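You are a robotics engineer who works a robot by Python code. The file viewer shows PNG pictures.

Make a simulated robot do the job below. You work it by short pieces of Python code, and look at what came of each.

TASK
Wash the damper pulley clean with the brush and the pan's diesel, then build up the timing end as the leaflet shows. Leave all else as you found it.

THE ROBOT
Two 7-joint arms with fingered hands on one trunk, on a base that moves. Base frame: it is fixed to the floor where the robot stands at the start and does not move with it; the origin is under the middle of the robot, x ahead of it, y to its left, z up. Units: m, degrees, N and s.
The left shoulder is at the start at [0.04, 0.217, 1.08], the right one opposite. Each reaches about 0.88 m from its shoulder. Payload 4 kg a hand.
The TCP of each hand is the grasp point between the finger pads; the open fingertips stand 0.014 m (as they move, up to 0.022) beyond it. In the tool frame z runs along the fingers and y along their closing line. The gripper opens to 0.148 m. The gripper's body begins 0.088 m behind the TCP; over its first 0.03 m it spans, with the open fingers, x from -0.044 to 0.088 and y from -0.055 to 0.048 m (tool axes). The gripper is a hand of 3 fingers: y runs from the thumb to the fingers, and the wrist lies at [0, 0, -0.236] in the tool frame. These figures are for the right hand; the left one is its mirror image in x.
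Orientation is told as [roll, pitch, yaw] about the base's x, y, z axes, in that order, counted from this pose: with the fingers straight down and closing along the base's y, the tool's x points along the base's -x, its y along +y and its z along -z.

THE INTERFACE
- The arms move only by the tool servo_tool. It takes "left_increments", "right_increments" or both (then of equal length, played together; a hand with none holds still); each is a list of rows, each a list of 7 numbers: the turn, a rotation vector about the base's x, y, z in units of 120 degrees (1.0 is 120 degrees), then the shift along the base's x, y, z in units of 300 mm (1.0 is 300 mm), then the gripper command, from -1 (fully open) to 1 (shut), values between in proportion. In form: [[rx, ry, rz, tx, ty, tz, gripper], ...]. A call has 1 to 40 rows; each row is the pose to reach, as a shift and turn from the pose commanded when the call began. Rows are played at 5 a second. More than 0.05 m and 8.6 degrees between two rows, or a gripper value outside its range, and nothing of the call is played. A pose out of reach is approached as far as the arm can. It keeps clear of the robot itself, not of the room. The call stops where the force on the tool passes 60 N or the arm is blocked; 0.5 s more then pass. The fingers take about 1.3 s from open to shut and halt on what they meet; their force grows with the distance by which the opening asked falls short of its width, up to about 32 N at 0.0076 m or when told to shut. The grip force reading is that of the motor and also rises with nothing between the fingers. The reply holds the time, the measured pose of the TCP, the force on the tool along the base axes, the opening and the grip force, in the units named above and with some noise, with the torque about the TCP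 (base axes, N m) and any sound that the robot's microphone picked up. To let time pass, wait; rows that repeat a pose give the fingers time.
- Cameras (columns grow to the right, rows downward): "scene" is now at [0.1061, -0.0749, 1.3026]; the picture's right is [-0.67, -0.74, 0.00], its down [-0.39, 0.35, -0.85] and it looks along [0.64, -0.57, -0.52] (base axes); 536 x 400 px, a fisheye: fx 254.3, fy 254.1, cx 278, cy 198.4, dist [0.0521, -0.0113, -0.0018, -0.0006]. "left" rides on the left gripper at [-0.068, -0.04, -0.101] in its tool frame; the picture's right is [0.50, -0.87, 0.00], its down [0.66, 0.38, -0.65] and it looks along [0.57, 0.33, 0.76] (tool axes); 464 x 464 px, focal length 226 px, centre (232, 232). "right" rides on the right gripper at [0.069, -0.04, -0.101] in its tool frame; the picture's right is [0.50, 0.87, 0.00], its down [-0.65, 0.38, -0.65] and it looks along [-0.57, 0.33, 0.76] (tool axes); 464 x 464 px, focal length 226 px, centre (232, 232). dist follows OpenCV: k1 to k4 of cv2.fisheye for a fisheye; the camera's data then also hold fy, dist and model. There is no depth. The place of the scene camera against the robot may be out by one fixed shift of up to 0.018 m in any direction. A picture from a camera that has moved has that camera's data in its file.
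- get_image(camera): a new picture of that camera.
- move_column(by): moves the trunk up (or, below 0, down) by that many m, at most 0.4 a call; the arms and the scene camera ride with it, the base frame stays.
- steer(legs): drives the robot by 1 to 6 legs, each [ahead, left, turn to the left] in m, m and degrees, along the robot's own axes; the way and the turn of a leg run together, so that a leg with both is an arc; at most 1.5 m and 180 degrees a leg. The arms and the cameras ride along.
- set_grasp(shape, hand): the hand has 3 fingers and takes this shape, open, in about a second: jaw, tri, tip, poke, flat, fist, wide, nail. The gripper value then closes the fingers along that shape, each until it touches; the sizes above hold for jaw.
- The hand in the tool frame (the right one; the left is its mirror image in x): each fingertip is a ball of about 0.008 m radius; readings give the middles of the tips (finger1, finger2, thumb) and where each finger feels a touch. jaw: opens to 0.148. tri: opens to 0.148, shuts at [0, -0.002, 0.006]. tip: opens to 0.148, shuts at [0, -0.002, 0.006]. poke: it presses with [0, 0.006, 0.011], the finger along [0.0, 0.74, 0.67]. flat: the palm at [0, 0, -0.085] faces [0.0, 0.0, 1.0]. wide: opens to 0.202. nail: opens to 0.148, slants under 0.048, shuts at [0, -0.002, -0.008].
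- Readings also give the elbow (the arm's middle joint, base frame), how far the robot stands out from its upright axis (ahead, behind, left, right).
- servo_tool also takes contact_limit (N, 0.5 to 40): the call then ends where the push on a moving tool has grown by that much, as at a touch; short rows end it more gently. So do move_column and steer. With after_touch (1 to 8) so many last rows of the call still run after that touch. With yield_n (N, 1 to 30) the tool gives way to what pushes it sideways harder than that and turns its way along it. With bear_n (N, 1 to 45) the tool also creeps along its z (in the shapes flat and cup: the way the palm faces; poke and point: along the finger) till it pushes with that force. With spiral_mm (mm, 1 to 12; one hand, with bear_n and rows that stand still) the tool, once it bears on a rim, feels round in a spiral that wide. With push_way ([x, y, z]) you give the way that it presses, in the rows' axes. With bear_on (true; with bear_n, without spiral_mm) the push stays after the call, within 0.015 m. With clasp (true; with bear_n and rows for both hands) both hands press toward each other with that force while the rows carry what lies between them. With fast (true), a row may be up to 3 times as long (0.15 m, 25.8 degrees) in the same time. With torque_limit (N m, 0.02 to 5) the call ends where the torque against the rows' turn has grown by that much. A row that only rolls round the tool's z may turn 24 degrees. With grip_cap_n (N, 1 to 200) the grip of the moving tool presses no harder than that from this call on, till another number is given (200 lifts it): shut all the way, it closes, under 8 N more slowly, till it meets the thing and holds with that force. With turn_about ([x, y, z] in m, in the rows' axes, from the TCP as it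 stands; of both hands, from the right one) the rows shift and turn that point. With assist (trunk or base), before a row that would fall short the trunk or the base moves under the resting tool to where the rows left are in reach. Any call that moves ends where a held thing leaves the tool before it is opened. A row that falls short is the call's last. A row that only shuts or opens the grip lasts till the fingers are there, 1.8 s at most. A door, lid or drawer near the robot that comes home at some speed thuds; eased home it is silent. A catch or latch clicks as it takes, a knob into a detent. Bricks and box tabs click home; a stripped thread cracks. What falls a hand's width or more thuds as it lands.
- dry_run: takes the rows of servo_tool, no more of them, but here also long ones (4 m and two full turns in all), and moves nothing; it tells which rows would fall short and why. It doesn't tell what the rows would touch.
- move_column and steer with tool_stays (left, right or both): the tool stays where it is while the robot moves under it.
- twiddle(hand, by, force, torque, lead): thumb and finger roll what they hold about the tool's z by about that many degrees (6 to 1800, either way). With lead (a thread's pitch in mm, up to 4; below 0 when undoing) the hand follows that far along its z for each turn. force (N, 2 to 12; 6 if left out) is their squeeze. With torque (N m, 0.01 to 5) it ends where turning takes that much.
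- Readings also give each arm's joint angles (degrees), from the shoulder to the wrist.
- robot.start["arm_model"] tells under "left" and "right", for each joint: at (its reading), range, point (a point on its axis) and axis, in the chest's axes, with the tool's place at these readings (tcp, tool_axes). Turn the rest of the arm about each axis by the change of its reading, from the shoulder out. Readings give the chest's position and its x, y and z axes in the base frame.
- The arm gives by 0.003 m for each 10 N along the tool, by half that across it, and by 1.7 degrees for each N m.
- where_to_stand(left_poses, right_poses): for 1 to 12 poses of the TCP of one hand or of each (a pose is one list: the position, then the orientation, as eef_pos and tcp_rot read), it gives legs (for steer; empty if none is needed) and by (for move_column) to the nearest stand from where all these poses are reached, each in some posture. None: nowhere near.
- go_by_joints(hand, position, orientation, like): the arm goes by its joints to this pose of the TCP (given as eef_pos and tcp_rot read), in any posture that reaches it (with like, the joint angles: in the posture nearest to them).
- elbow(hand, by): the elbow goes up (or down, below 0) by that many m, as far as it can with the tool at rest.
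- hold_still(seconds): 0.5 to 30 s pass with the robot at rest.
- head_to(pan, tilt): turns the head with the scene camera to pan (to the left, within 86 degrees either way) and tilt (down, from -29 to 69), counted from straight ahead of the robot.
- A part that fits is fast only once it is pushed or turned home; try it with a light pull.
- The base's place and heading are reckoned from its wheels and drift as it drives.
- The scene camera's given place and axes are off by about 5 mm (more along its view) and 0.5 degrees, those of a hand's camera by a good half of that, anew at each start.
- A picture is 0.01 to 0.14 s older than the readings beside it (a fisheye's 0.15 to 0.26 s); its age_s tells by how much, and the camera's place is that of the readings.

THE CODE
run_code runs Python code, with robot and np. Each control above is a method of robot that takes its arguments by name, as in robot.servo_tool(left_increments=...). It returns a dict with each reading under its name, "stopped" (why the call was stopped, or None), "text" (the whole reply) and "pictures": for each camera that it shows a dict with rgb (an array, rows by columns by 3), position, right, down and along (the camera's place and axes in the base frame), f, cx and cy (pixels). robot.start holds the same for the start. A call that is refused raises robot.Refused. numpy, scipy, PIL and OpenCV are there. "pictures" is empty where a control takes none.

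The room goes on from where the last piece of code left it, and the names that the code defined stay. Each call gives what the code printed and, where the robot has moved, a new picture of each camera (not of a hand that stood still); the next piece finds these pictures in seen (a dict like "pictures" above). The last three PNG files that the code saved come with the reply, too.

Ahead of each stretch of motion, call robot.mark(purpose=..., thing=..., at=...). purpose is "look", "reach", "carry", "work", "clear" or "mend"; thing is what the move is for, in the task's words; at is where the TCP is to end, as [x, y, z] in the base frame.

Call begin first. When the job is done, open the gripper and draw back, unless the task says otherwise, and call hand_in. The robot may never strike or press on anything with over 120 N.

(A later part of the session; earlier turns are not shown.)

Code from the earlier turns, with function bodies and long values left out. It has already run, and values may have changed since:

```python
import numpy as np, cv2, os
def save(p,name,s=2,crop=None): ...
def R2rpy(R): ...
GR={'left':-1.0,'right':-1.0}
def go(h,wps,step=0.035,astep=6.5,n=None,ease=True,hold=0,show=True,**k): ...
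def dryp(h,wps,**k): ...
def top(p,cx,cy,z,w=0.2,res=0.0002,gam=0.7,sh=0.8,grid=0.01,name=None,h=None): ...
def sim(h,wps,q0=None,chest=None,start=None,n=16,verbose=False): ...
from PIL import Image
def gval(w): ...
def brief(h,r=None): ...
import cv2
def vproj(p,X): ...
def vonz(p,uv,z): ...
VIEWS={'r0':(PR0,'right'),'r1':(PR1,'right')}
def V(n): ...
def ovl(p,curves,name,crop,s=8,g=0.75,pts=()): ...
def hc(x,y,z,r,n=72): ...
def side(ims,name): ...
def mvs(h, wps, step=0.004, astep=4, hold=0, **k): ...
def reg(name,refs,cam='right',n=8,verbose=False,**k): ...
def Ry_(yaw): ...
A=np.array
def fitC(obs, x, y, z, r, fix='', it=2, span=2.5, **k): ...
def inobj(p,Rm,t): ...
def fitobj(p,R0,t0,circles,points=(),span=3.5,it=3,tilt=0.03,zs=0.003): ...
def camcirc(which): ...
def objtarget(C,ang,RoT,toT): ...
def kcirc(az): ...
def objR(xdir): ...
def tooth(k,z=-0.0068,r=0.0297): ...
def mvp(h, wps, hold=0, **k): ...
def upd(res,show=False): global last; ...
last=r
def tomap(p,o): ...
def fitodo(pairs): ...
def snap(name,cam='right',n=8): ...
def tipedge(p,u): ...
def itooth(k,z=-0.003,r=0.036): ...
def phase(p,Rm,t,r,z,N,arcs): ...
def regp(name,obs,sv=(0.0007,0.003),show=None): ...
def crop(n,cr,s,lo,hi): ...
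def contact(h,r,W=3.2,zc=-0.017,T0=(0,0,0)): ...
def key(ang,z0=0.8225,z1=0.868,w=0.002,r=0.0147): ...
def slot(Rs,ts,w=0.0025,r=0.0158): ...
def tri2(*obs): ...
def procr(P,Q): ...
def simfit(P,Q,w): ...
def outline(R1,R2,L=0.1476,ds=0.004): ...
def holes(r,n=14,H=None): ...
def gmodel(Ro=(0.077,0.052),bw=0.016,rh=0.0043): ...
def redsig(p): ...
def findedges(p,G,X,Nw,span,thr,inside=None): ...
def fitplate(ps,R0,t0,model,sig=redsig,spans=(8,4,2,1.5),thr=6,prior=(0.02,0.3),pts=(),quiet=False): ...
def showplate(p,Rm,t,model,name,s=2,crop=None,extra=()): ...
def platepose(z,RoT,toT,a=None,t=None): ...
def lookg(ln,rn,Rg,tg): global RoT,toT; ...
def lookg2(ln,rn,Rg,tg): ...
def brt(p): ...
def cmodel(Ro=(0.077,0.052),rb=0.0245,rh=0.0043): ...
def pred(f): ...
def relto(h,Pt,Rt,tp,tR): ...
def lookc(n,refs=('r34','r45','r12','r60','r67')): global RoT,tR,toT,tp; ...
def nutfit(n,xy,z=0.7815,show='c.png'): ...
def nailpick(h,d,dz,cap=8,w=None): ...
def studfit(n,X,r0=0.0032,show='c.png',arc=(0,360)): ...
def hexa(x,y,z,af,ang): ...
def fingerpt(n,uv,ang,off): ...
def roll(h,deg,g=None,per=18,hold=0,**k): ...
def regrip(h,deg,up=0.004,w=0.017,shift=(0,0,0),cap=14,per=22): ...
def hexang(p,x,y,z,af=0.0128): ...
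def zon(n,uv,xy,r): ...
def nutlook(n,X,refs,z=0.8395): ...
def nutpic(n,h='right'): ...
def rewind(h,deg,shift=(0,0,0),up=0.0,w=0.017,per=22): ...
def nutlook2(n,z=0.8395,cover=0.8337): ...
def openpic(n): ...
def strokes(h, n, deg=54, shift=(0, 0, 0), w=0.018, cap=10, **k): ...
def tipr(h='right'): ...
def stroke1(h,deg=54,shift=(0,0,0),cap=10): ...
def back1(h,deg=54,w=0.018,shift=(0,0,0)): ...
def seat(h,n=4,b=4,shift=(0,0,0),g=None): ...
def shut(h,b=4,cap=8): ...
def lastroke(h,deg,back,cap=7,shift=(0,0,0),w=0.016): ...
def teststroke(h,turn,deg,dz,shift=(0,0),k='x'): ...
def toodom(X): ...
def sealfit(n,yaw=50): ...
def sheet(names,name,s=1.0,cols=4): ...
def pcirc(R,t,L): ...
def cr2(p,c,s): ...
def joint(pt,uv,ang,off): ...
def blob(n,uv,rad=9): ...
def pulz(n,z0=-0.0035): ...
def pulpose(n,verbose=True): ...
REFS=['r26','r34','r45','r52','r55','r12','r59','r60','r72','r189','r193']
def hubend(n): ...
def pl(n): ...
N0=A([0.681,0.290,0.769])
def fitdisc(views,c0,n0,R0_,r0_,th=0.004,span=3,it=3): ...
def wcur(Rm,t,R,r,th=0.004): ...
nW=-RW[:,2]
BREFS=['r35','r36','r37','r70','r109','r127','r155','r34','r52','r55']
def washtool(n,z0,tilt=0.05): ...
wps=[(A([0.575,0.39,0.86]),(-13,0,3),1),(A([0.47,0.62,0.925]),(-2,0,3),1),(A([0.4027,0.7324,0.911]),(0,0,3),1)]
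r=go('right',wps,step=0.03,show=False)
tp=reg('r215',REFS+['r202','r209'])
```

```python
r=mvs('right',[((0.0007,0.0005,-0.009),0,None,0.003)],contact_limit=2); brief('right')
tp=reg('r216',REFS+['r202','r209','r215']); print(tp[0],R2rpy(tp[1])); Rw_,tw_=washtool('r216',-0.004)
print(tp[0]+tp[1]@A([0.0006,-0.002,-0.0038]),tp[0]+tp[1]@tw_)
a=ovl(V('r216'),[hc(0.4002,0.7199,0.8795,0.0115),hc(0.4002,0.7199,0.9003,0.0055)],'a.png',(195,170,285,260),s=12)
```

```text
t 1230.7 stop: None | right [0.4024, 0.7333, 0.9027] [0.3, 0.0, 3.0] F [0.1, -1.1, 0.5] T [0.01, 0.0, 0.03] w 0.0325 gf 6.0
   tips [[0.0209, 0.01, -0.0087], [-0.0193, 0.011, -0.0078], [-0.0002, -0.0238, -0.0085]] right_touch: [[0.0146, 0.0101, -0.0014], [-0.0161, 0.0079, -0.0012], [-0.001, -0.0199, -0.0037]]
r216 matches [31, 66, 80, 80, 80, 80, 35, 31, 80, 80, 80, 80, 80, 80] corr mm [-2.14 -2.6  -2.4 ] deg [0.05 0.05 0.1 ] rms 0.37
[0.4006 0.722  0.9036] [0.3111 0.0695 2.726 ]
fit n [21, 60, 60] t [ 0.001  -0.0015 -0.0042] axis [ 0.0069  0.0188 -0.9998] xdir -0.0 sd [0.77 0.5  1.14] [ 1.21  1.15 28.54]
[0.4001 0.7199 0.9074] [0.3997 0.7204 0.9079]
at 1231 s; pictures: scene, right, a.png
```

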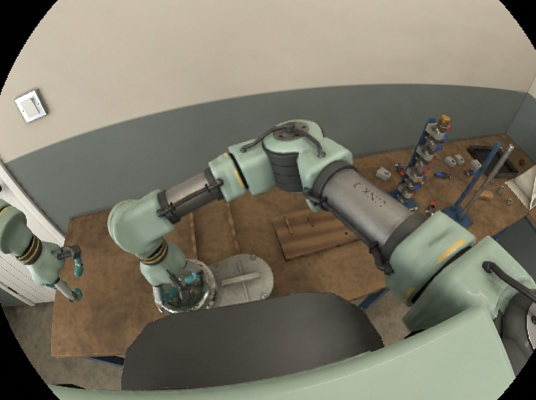

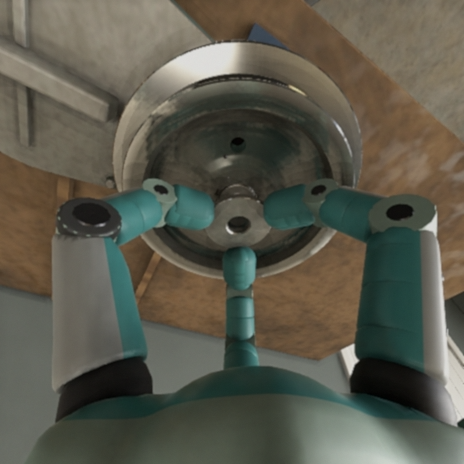

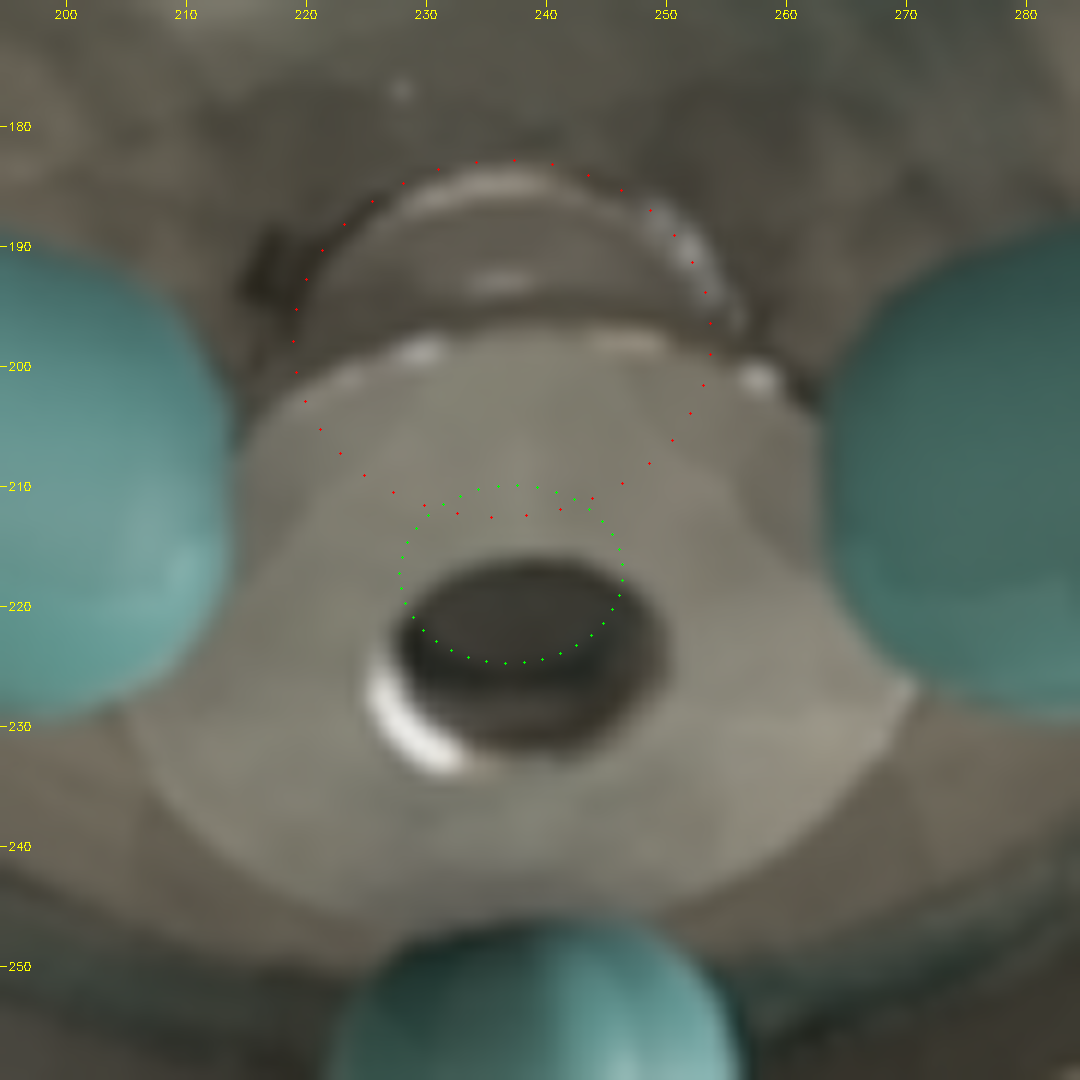

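```python
r=mvs('right',[((0.0002,-0.0002,-0.003),0,None,0.0015),((0.0002,-0.0002,-0.027),0,None,0.002)],contact_limit=2.5); brief('right')
tp=reg('r217',REFS+['r202','r209','r215']); print(tp[0],R2rpy(tp[1])); Rw_,tw_=washtool('r217',-0.004)
print(tp[0]+tp[1]@A([0.0006,-0.002,-0.0038]),tp[0]+tp[1]@tw_)
a=ovl(V('r217'),[hc(0.4002,0.7199,0.885,0.019),hc(0.4002,0.7199,0.9003,0.0055)],'a.png',(185,170,295,280),s=10)
```

```text
t 1233.8 stop: stopped in row 13 (right hand): the force on the tool changed by as much as was asked; the commanded pose now lies on the row's line, as far along as the tool got | right [0.4033, 0.7337, 0.885] [0.4, 0.1, 2.9] F [0.4, -0.2, 1.4] T [0.02, 0.01, 0.01] w 0.032 gf 6.3
   tips [[0.0209, 0.01, -0.0087], [-0.0211, 0.0092, -0.0075], [-0.0002, -0.0238, -0.0085]] right_touch: [[0.0161, 0.0103, -0.0021], [-0.0166, 0.0075, -0.0005], [-0.0008, -0.0197, -0.0033]]
   | stopped in row 13 (right hand): the force on the tool changed by as much as was asked; the commanded pose now lies on the row's line, as far along as the tool got
r217 matches [22, 60, 80, 80, 80, 80, 26, 28, 71, 80, 80, 80, 80, 80] corr mm [-1.83 -2.93 -2.27] deg [ 0.08  0.01 -0.01] rms 0.35
[0.401  0.7218 0.8849] [0.3161 0.0769 2.6761]
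fit n [36, 53, 43] t [ 0.0075 -0.0052 -0.014 ] axis [-0.1265  0.021  -0.9917] xdir -4.5 sd [1.16 0.67 1.66] [ 1.72  1.28 25.98]
[0.4005 0.7197 0.8887] [0.3938 0.7162 0.8989]
at 1234 s; pictures: scene, right, a.png
```

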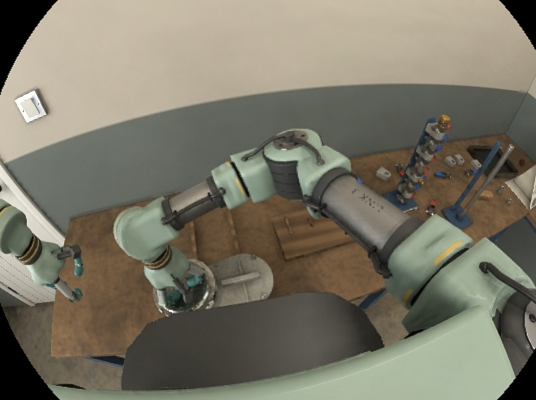

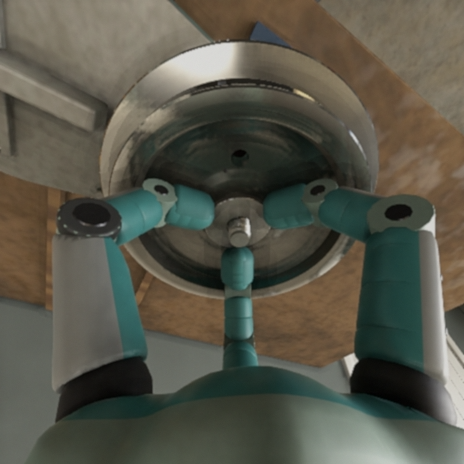

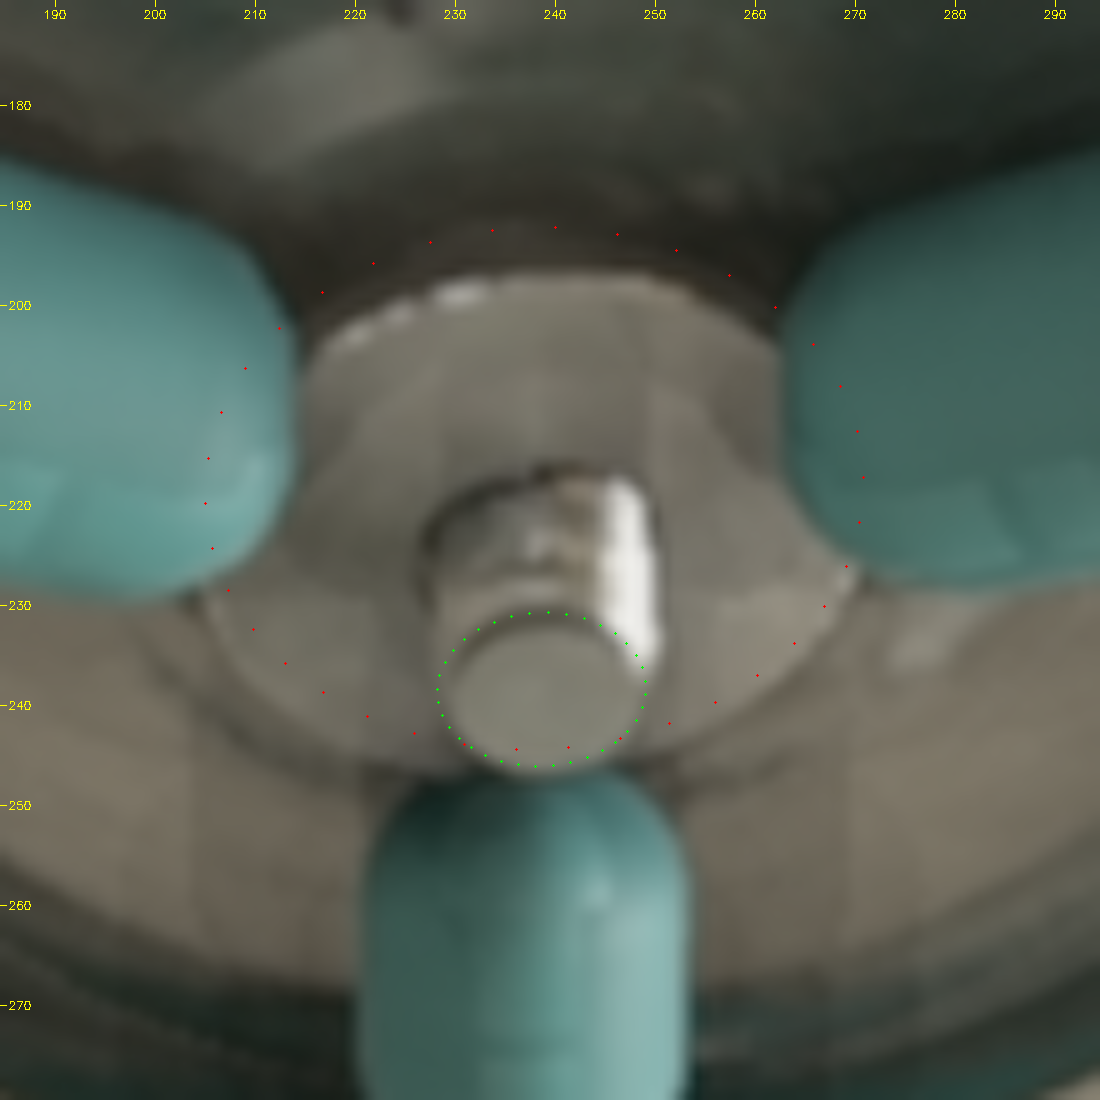

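```python
r=robot.servo_tool(right_increments=[[0,0,0,0,0,0,1]]*6,bear_n=4); upd(r,False); brief('right')
tp=reg('r218',REFS+['r202','r209','r215']); print(tp[0],R2rpy(tp[1]))
a=ovl(V('r218'),[hc(0.4002,0.7199,0.885,0.019),hc(0.4002,0.7199,0.9003,0.0055)],'a.png',(185,170,295,280),s=10)
```

```text
t 1235.2 stop: None | right [0.4036, 0.7319, 0.8822] [0.5, 0.0, 2.9] F [1.2, -0.6, 3.9] T [0.07, 0.0, -0.01] w 0.0333 gf 5.8
   tips [[0.0209, 0.01, -0.0087], [-0.0211, 0.0101, -0.0088], [-0.0002, -0.0238, -0.0085]] right_touch: [[0.0155, 0.0109, -0.0018], [-0.0171, 0.0079, -0.0021], [-0.0005, -0.0198, -0.0043]]
r218 matches [20, 61, 80, 80, 80, 80, 27, 29, 67, 80, 80, 80, 80, 80] corr mm [-1.23 -3.55 -3.32] deg [0.02 0.02 0.05] rms 0.45
[0.4005 0.7218 0.8837] [0.4226 0.0389 2.6926]
at 1235 s; pictures: scene, a.png
```

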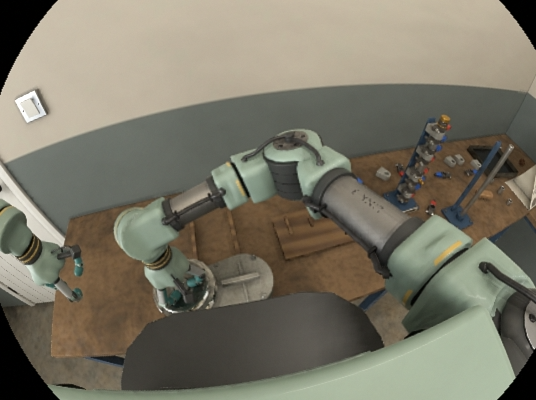

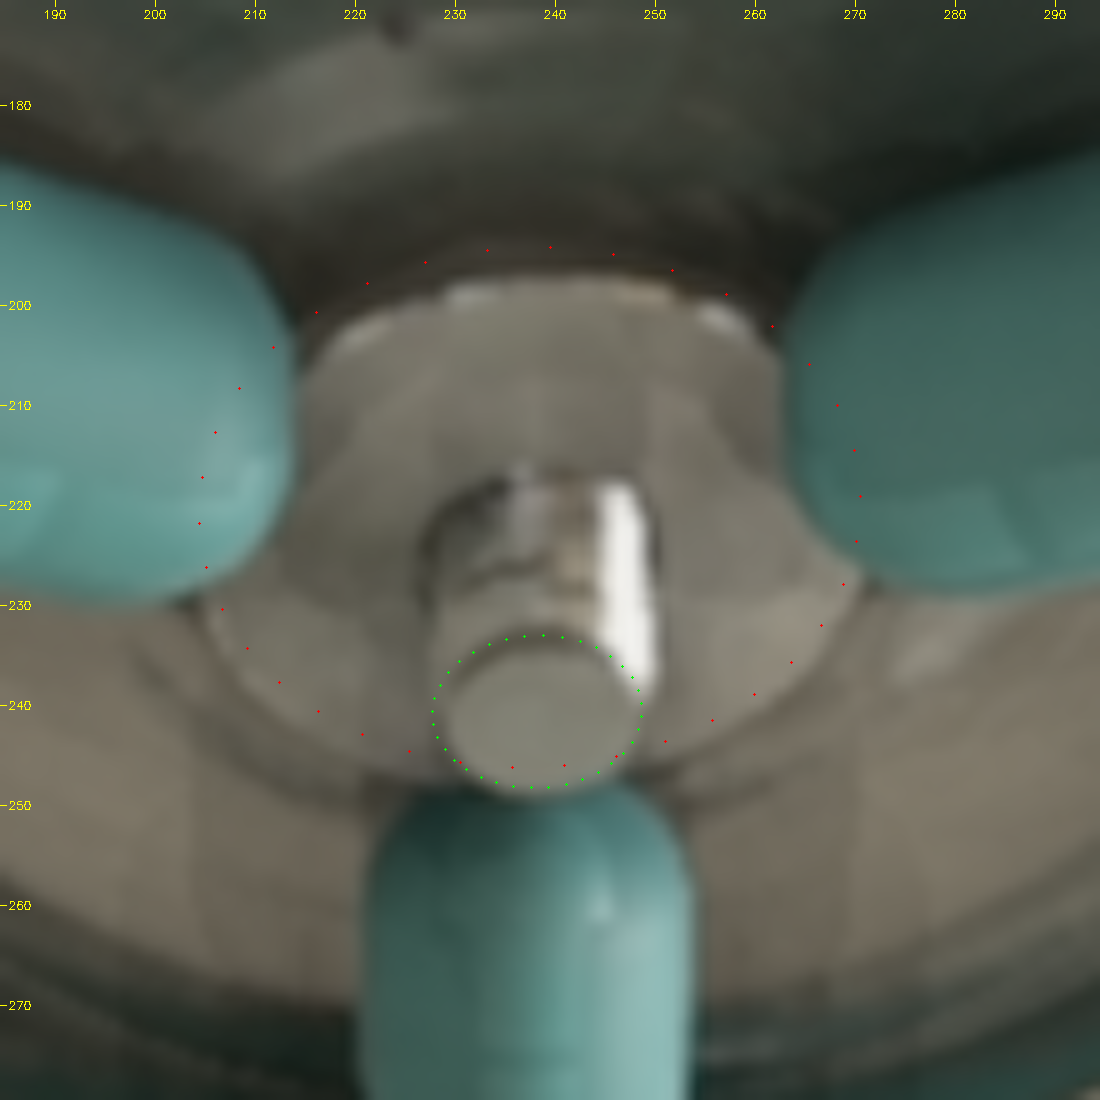

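```python
robot.mark(purpose='clear',thing='large washer',at=[0.403,0.732,0.925])
r=mvs('right',[((0,0,0.002),0,gval(0.041),0.001),((0,0,0.006),0,gval(0.042),0.004),((0,0,0.04),0,gval(0.042),0.014)]); brief('right')
tp=reg('r219',REFS+['r202','r209','r215']); print(tp[0],R2rpy(tp[1]))
p=V('r219')
a=ovl(p,[hc(0.4002,0.7199,0.8863,0.019),hc(0.4002,0.7199,0.9003,0.0055)],None,(195,150,285,240),s=10)
ims=[a]
for n in ('r212',):
    q=V(n); u,v=vproj(q,N0)[0].astype(int); ims.append(ovl(q,[hc(0.681,0.29,0.769,0.006)],None,(u-22,v-22,u+23,v+23),s=20,g=0.6))
side(ims,'a.png')
c=[]
for n,(pp,cam) in VIEWS.items():
    if cam=='scene': continue
    q=V(n); uv=vproj(q,N0)[0]; d=np.linalg.norm(A(q['position'])-N0)
    if 10<uv[0]<455 and 10<uv[1]<330 and d<0.33: c.append((round(float(d),3),n,uv.round().tolist()))
c.sort(); ims=[]
for d,n,uv in c[:18]:
    u,v=map(int,uv); h=int(226*0.025/d*1.2); im=np.asarray(VIEWS[n][0]['rgb']).astype(np.uint8); im=np.pad(im,((100,100),(100,100),(0,0)))[v+100-h:v+100+h,u+100-h:u+100+h]
    im=cv2.resize((255*(im/255)**0.65).astype(np.uint8),(300,300),interpolation=cv2.INTER_CUBIC); cv2.putText(im,n,(4,18),0,0.6,(255,255,0),2); ims.append(im)
while len(ims)%6: ims.append(ims[0]*0)
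Image.fromarray(np.vstack([np.hstack(ims[i:i+6]) for i in range(0,len(ims),6)])).save('b.png')
```

```text
t 1237.0 stop: None | right [0.4026, 0.7325, 0.92] [0.3, -0.1, 2.9] F [-0.3, -0.3, 1.3] T [0.0, -0.01, -0.02] w 0.0414 gf 0.1
   tips [[0.0249, 0.0142, -0.0087], [-0.0248, 0.0141, -0.007], [-0.0007, -0.0293, -0.0074]] right no touch
r219 matches [35, 68, 80, 80, 80, 80, 34, 18, 80, 80, 80, 80, 80, 80] corr mm [-2.35 -1.26 -2.83] deg [ 0.01 -0.05  0.11] rms 0.33
[0.4008 0.7217 0.9219] [0.3014 0.0444 2.6777]
at 1237 s; pictures: scene, right, a.png, b.png
```

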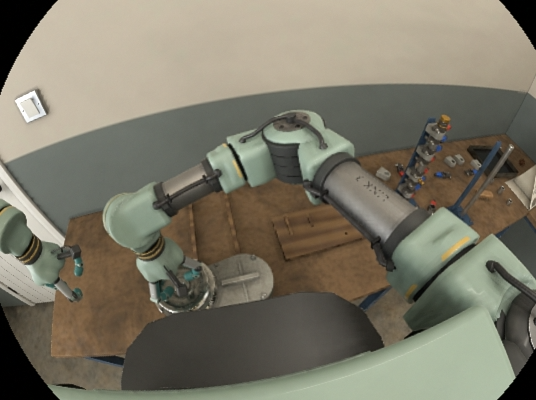

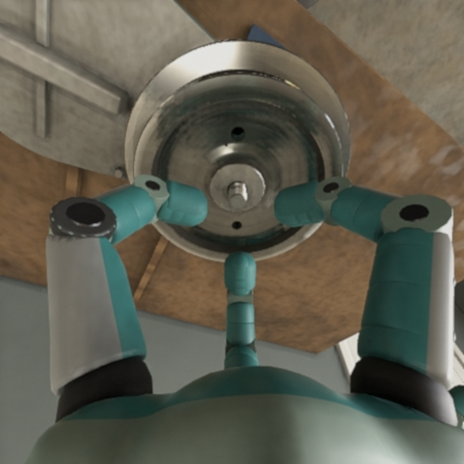

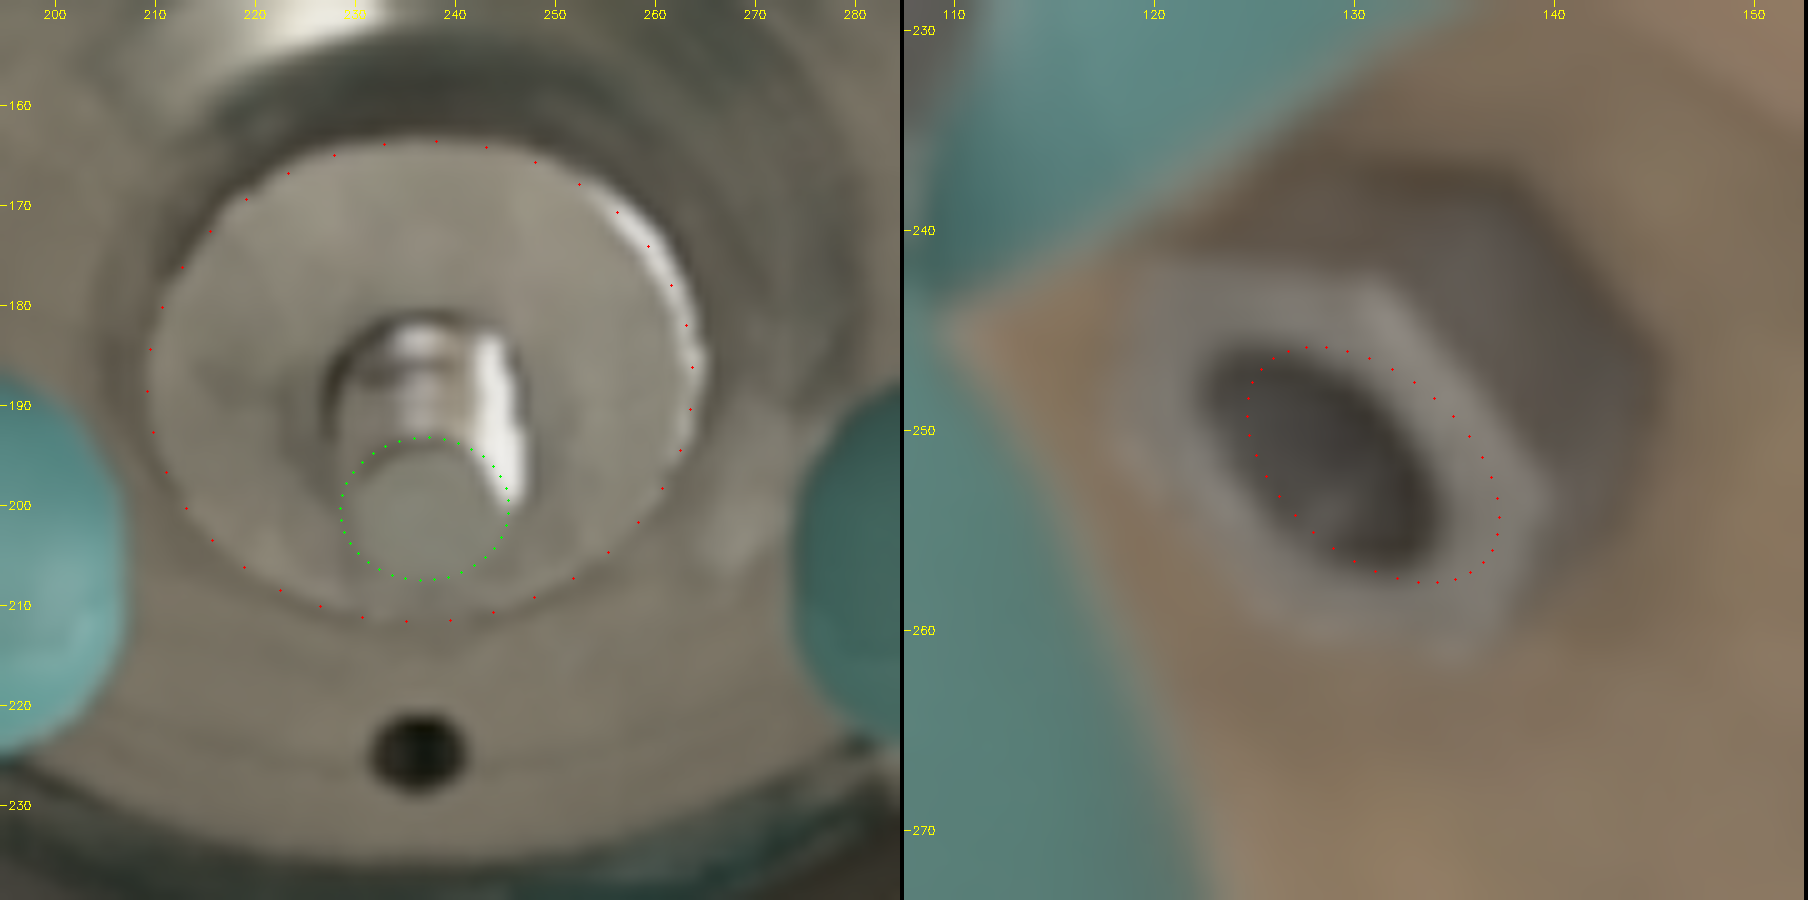

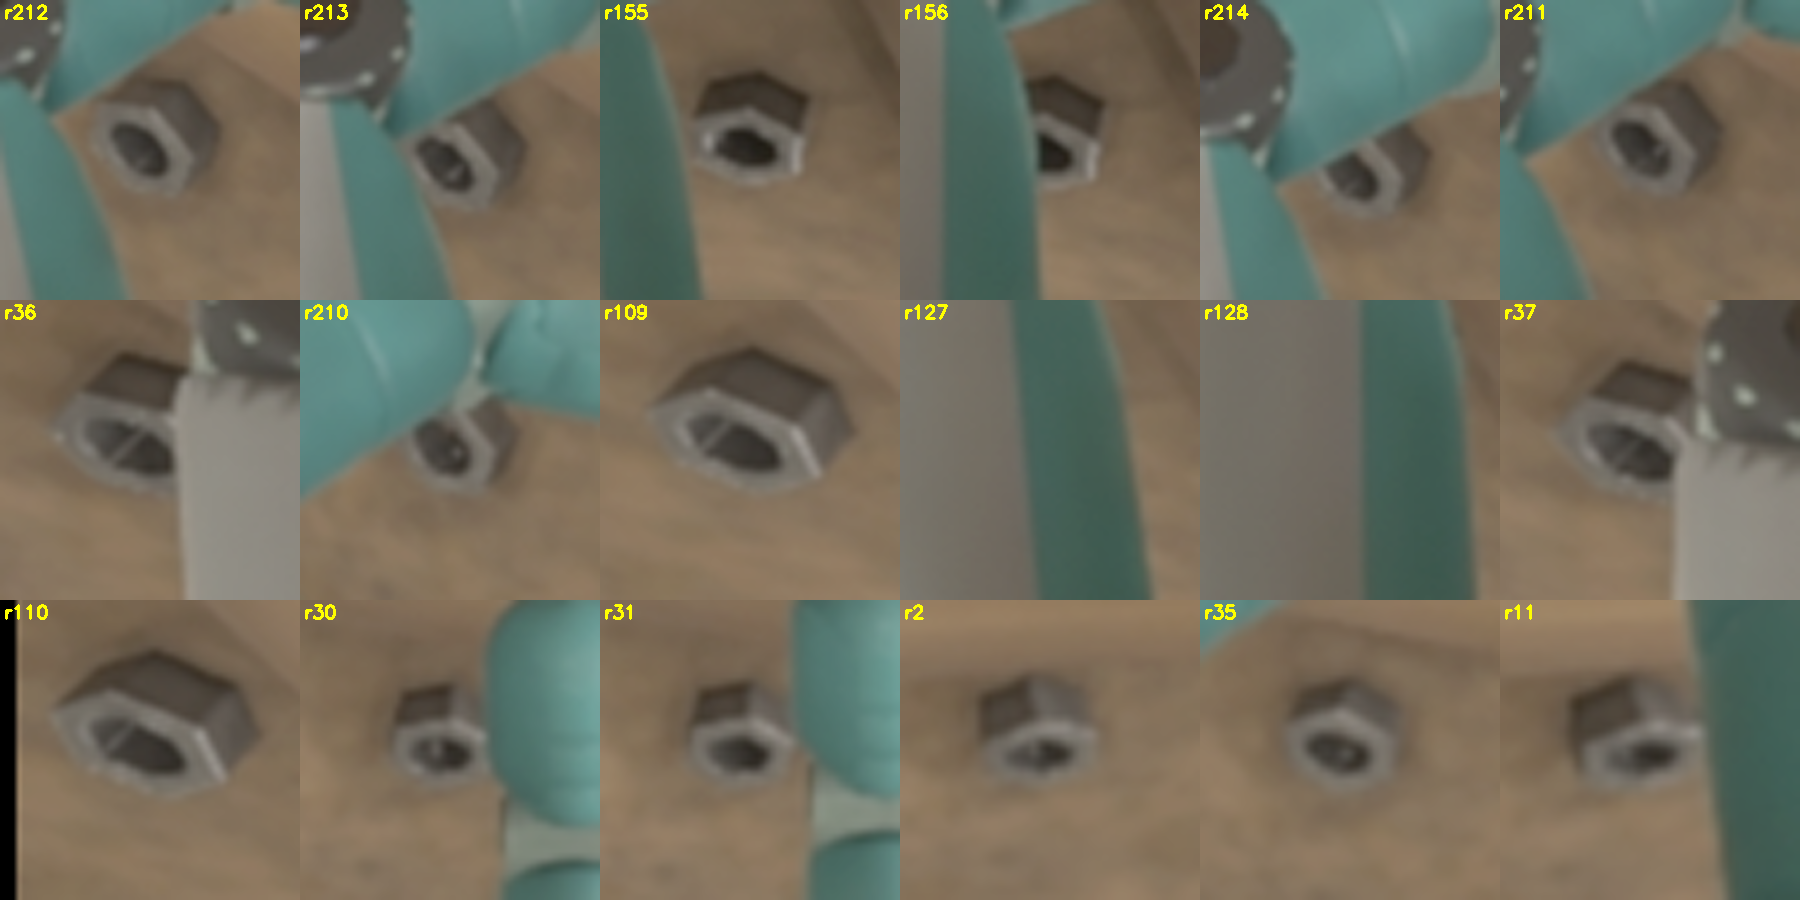

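```python
q=V('r212'); cs=vonz(q,A([[110-2+(1380-904)/20-.5,228.5+282/20-.5],[108+(1552-904)/20-.5,228.5+495/20-.5]]),0.770); print(cs)
X=tri2(('r212',(128.3,251.4)),('r155',vproj(V('r155'),N0)[0]+A([-0.3,0.0])),('r109',vproj(V('r109'),N0)[0]+A([-2.2,-0.5]))); print(X)
side([top(V('r212'),0.681,0.289,0.770,w=0.04,res=0.00007),top(V('r109'),0.681,0.289,0.770,w=0.04,res=0.00007),top(V('r155'),0.681,0.289,0.770,w=0.04,res=0.00007)],'a.png')
top(V('r201'),0.66,0.29,0.765,w=0.2,res=0.00025,name='b.png');
```

```text
[[0.6693 0.2872 0.77  ]
 [0.674  0.2972 0.77  ]]
(array([0.6803, 0.2883, 0.7704]), [0.21, 0.14, 0.16])
at 1237 s; pictures: a.png, b.png
```

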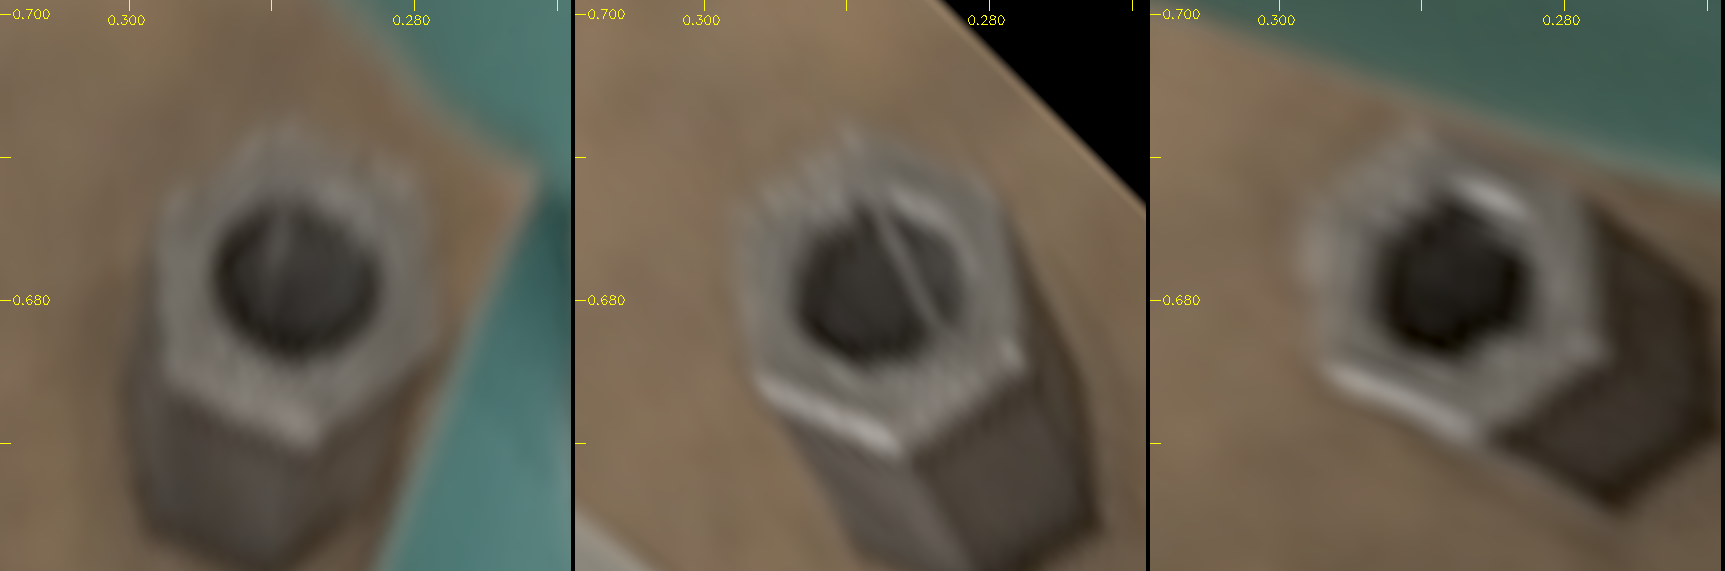

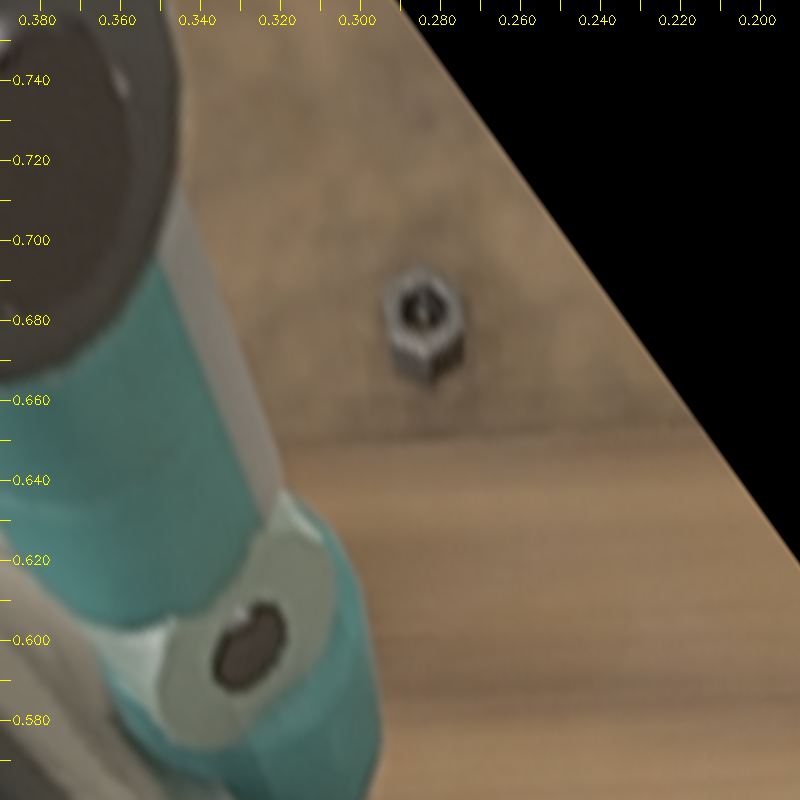

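```python
side([top(V(n),0.66,0.288,0.775,w=0.12,res=0.0002) for n in ('r210','r109','r201')],'a.png')
ch=(A(last['chest position']),A(last['chest axes']).T)
for yaw in (-40,-30,-20,80,90,100):
    T=toodom([0.6805,0.2883,0.762])+[0.001,0.003,0]
    wps=[(A([0.56,0.47,0.90]),(0,0,yaw*0.6),gval(0.03)),(T+[0,0,0.03],(0,0,yaw),gval(0.028)),(T,(0,0,yaw),gval(0.028))]
    sim('right',wps)
print(dryp('right',wps))
```

```text
right end q [ 66.  11. -88.  11. 110. -77. -28.] el [0.426 0.33  1.113] short 0.002 {'leaflet': 0.896, 'post': 0.389, 'pattern': 0.233}
right end q [ 65.  11. -87.  11. 109. -77. -38.] el [0.426 0.33  1.113] short 0.002 {'leaflet': 0.896, 'post': 0.388, 'pattern': 0.233}
right end q [ 65.  11. -86.  11. 108. -77. -48.] el [0.426 0.33  1.113] short 0.002 {'leaflet': 0.895, 'post': 0.388, 'pattern': 0.233}
right end q [  65.   10.  -77.   11.  100.  -78. -148.] el [0.425 0.33  1.113] short 0.002 {'leaflet': 0.892, 'post': 0.387, 'pattern': 0.217}
right end q [  65.   10.  -76.   11.   99.  -79. -158.] el [0.425 0.33  1.113] short 0.002 {'leaflet': 0.892, 'post': 0.387, 'pattern': 0.226}
right end q [  64.   10.  -75.   11.   98.  -79. -168.] el [0.425 0.33  1.113] short 0.002 {'leaflet': 0.892, 'post': 0.388, 'pattern': 0.237}
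every row is in reach
every row is in reach
right fingertips at the last pose, as now bent (base frame): [[0.674, 0.273, 0.771], [0.665, 0.322, 0.771], [0.712, 0.305, 0.771]]
at 1237 s; pictures: scene, a.png
```

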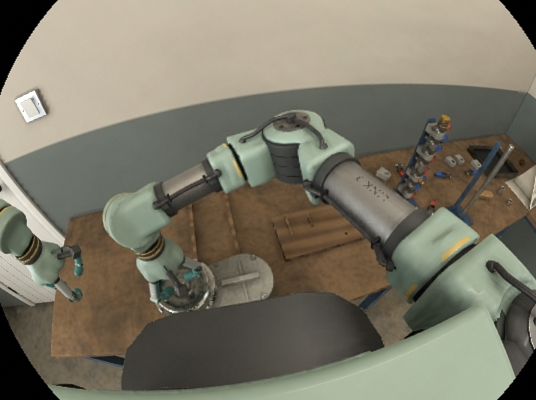

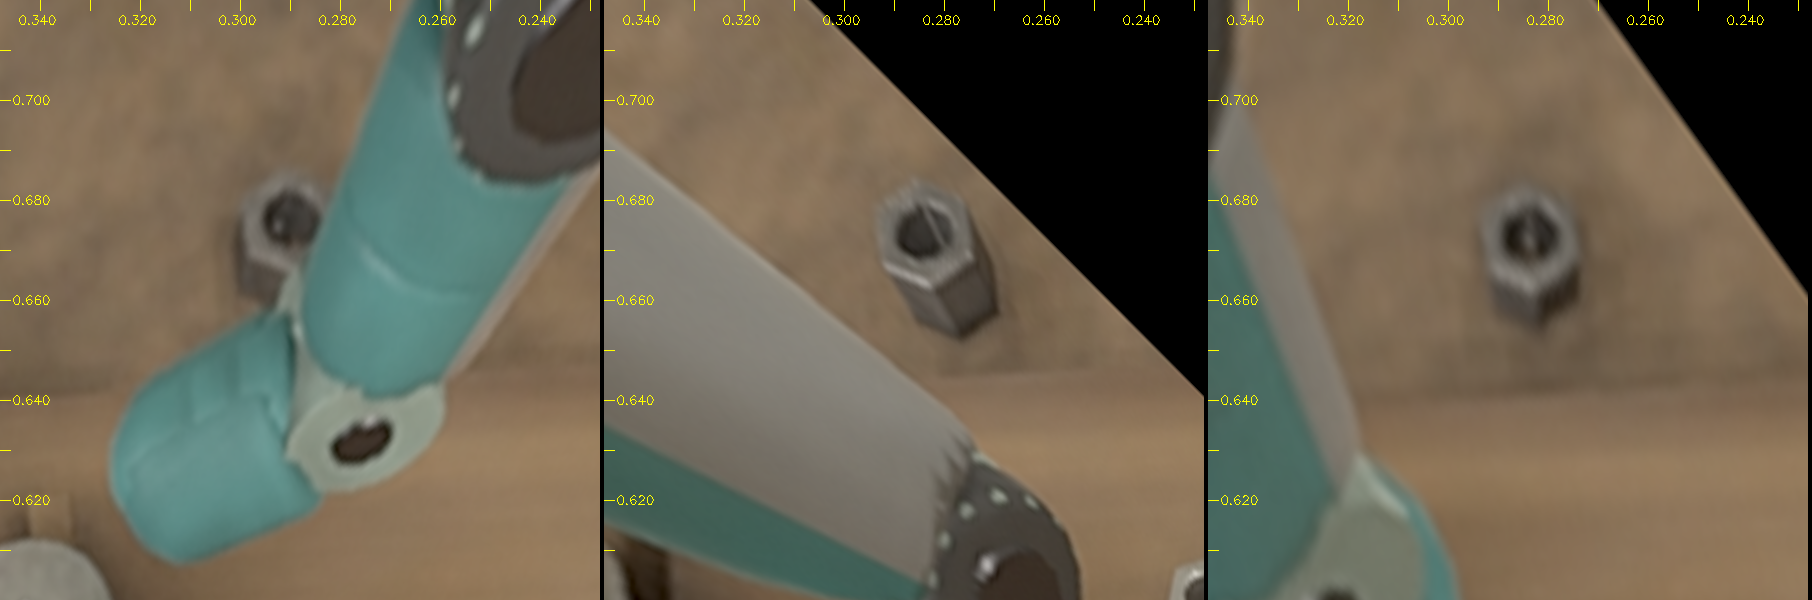

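```python
TN=A([0.6805,0.2883,0.7746]); T=toodom(TN)+[0.0015,0.0035,0]
robot.mark(purpose='reach',thing='pulley nut',at=list(T))
r=robot.set_grasp(shape='tip',hand='right'); upd(r,False); GR['right']=-1
wps=[(A([0.47,0.62,0.935]),(0,0,18),gval(0.09)),(A([0.63,0.36,0.875]),(0,0,60),gval(0.03)),(T+[0,0,0.03],(0,0,72),gval(0.027))]
sim('right',wps)
r=go('right',wps,step=0.035,show=False); brief('right'); print(last['right_joint angles'],last['chest position'])
tp=reg('r220',BREFS+['r210','r211','r201']); print(tp[0],R2rpy(tp[1]))
p=V('r220'); q=fitC([(p,(0,360))],0.6805,0.2883,0.7704,0.006,fix='z',span=4,pol=1,it=3); print(q)
a=ovl(p,[hexa(q[0][0],q[0][1],0.7704,0.019,36),hc(*q[0]),hexa(q[0][0],q[0][1],0.760,0.019,36)],'a.png',(195,160,285,260),s=11,g=0.6)
```

```text
right end q [  66.   20.  -77.   32.  100.  -87. -124.] el [0.42  0.272 1.127] short 0.0 {'leaflet': 0.881, 'post': 0.375, 'pattern': 0.213}
t 1242.8 stop: None | right [0.6859, 0.3028, 0.8053] [0.3, 0.3, 71.9] F [-1.2, 0.7, -0.6] T [0.03, -0.03, 0.02] w 0.0256 gf 0.1
   tips [[0.0176, 0.0111, 0.0064], [-0.0183, 0.011, 0.0059], [-0.0001, -0.0209, 0.0057]] right no touch
[65.8, 20.5, -74.8, 35.7, 98.0, -89.8, -121.0] [0.0581, 0.5806, 1.2599]
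r220 matches [25, 4, 6, 0, 4, 36, 47, 1, 1, 0, 5, 2, 0] corr mm [ 2.97 -2.08 -1.89] deg [0.08 0.04 0.08] rms 1.39
[0.6808 0.2893 0.8049] [ 0.1693  0.2543 71.6874]
(array([0.6813, 0.2878, 0.7704, 0.006 ]), [72], 0.09)
at 1243 s; pictures: scene, right, a.png
```

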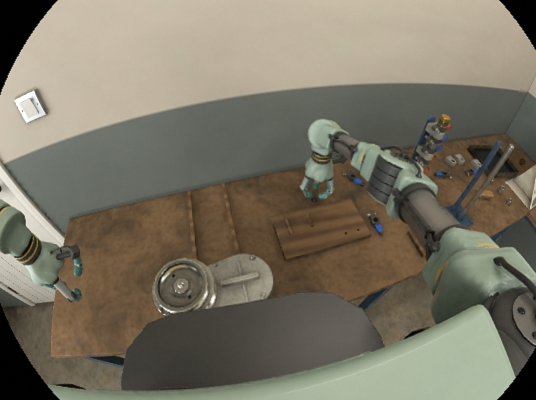

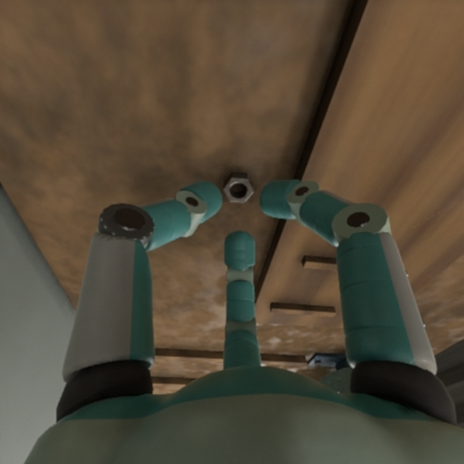

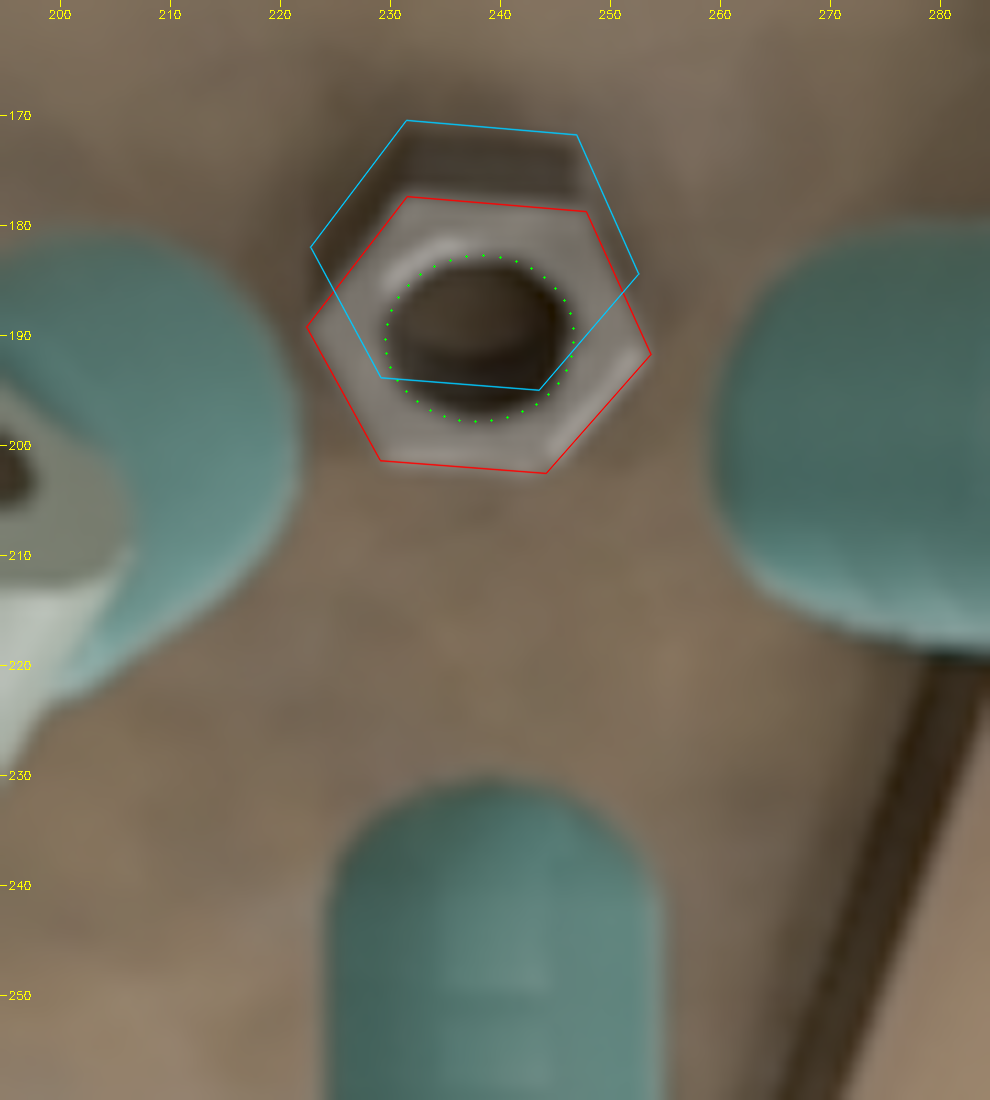

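```python
r=mvs('right',[((0.0004,-0.0013,-0.010),-3,None,0.008),((0.0004,-0.0013,-0.020),-3,None,0.006)]); brief('right')
tp=reg('r221',BREFS+['r220']); p=V('r221'); q=fitC([(p,(0,360))],0.6813,0.2878,0.7704,0.006,fix='z',span=4,pol=1,it=3); d=q[0][:2]-tp[0][:2]; print(tp[0],q,d)
if np.linalg.norm(d)<0.003:
    r=mvs('right',[((d[0]*0.8,d[1]*0.8,-0.004),0,None,0.003),((d[0]*0.8,d[1]*0.8,-0.016),0,None,0.002)],contact_limit=3); brief('right')
snap('r222'); save(V('r222'),'a.png',s=7,crop=(170,140,330,300))
```

```text
t 1244.3 stop: None | right [0.684, 0.299, 0.7872] [-0.1, 0.3, 69.1] F [0.5, -0.2, 0.1] T [-0.02, 0.0, -0.01] w 0.0256 gf 0.1
   tips [[0.0176, 0.0111, 0.0064], [-0.0183, 0.011, 0.0059], [-0.0001, -0.0209, 0.0057]] right no touch
r221 matches [16, 3, 6, 0, 3, 26, 34, 2, 2, 0, 80] corr mm [ 4.39 -1.98 -1.55] deg [ 0.01 -0.04 -0.07] rms 1.77
[0.6805 0.2868 0.7858] (array([0.6812, 0.2877, 0.7704, 0.006 ]), [72], 0.08) [0.0007 0.0009]
t 1246.4 stop: stopped in row 8 (right hand): the force on the tool changed by as much as was asked; the commanded pose now lies on the row's line, as far along as the tool got | right [0.6865, 0.2991, 0.7763] [-0.1, 0.2, 69.0] F [0.0, 0.4, 2.1] T [0.06, 0.0, -0.02] w 0.0266 gf 0.1
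   tips [[0.0176, 0.0111, 0.0064], [-0.0183, 0.011, 0.0059], [-0.0004, -0.0222, 0.0063]] right_touch: [-, [-0.0178, 0.0096, 0.0153], -]
   | stopped in row 8 (right hand): the force on the tool changed by as much as was asked; the commanded pose now lies on the row's line, as far along as the tool got
at 1246 s; pictures: scene, right, a.png
```

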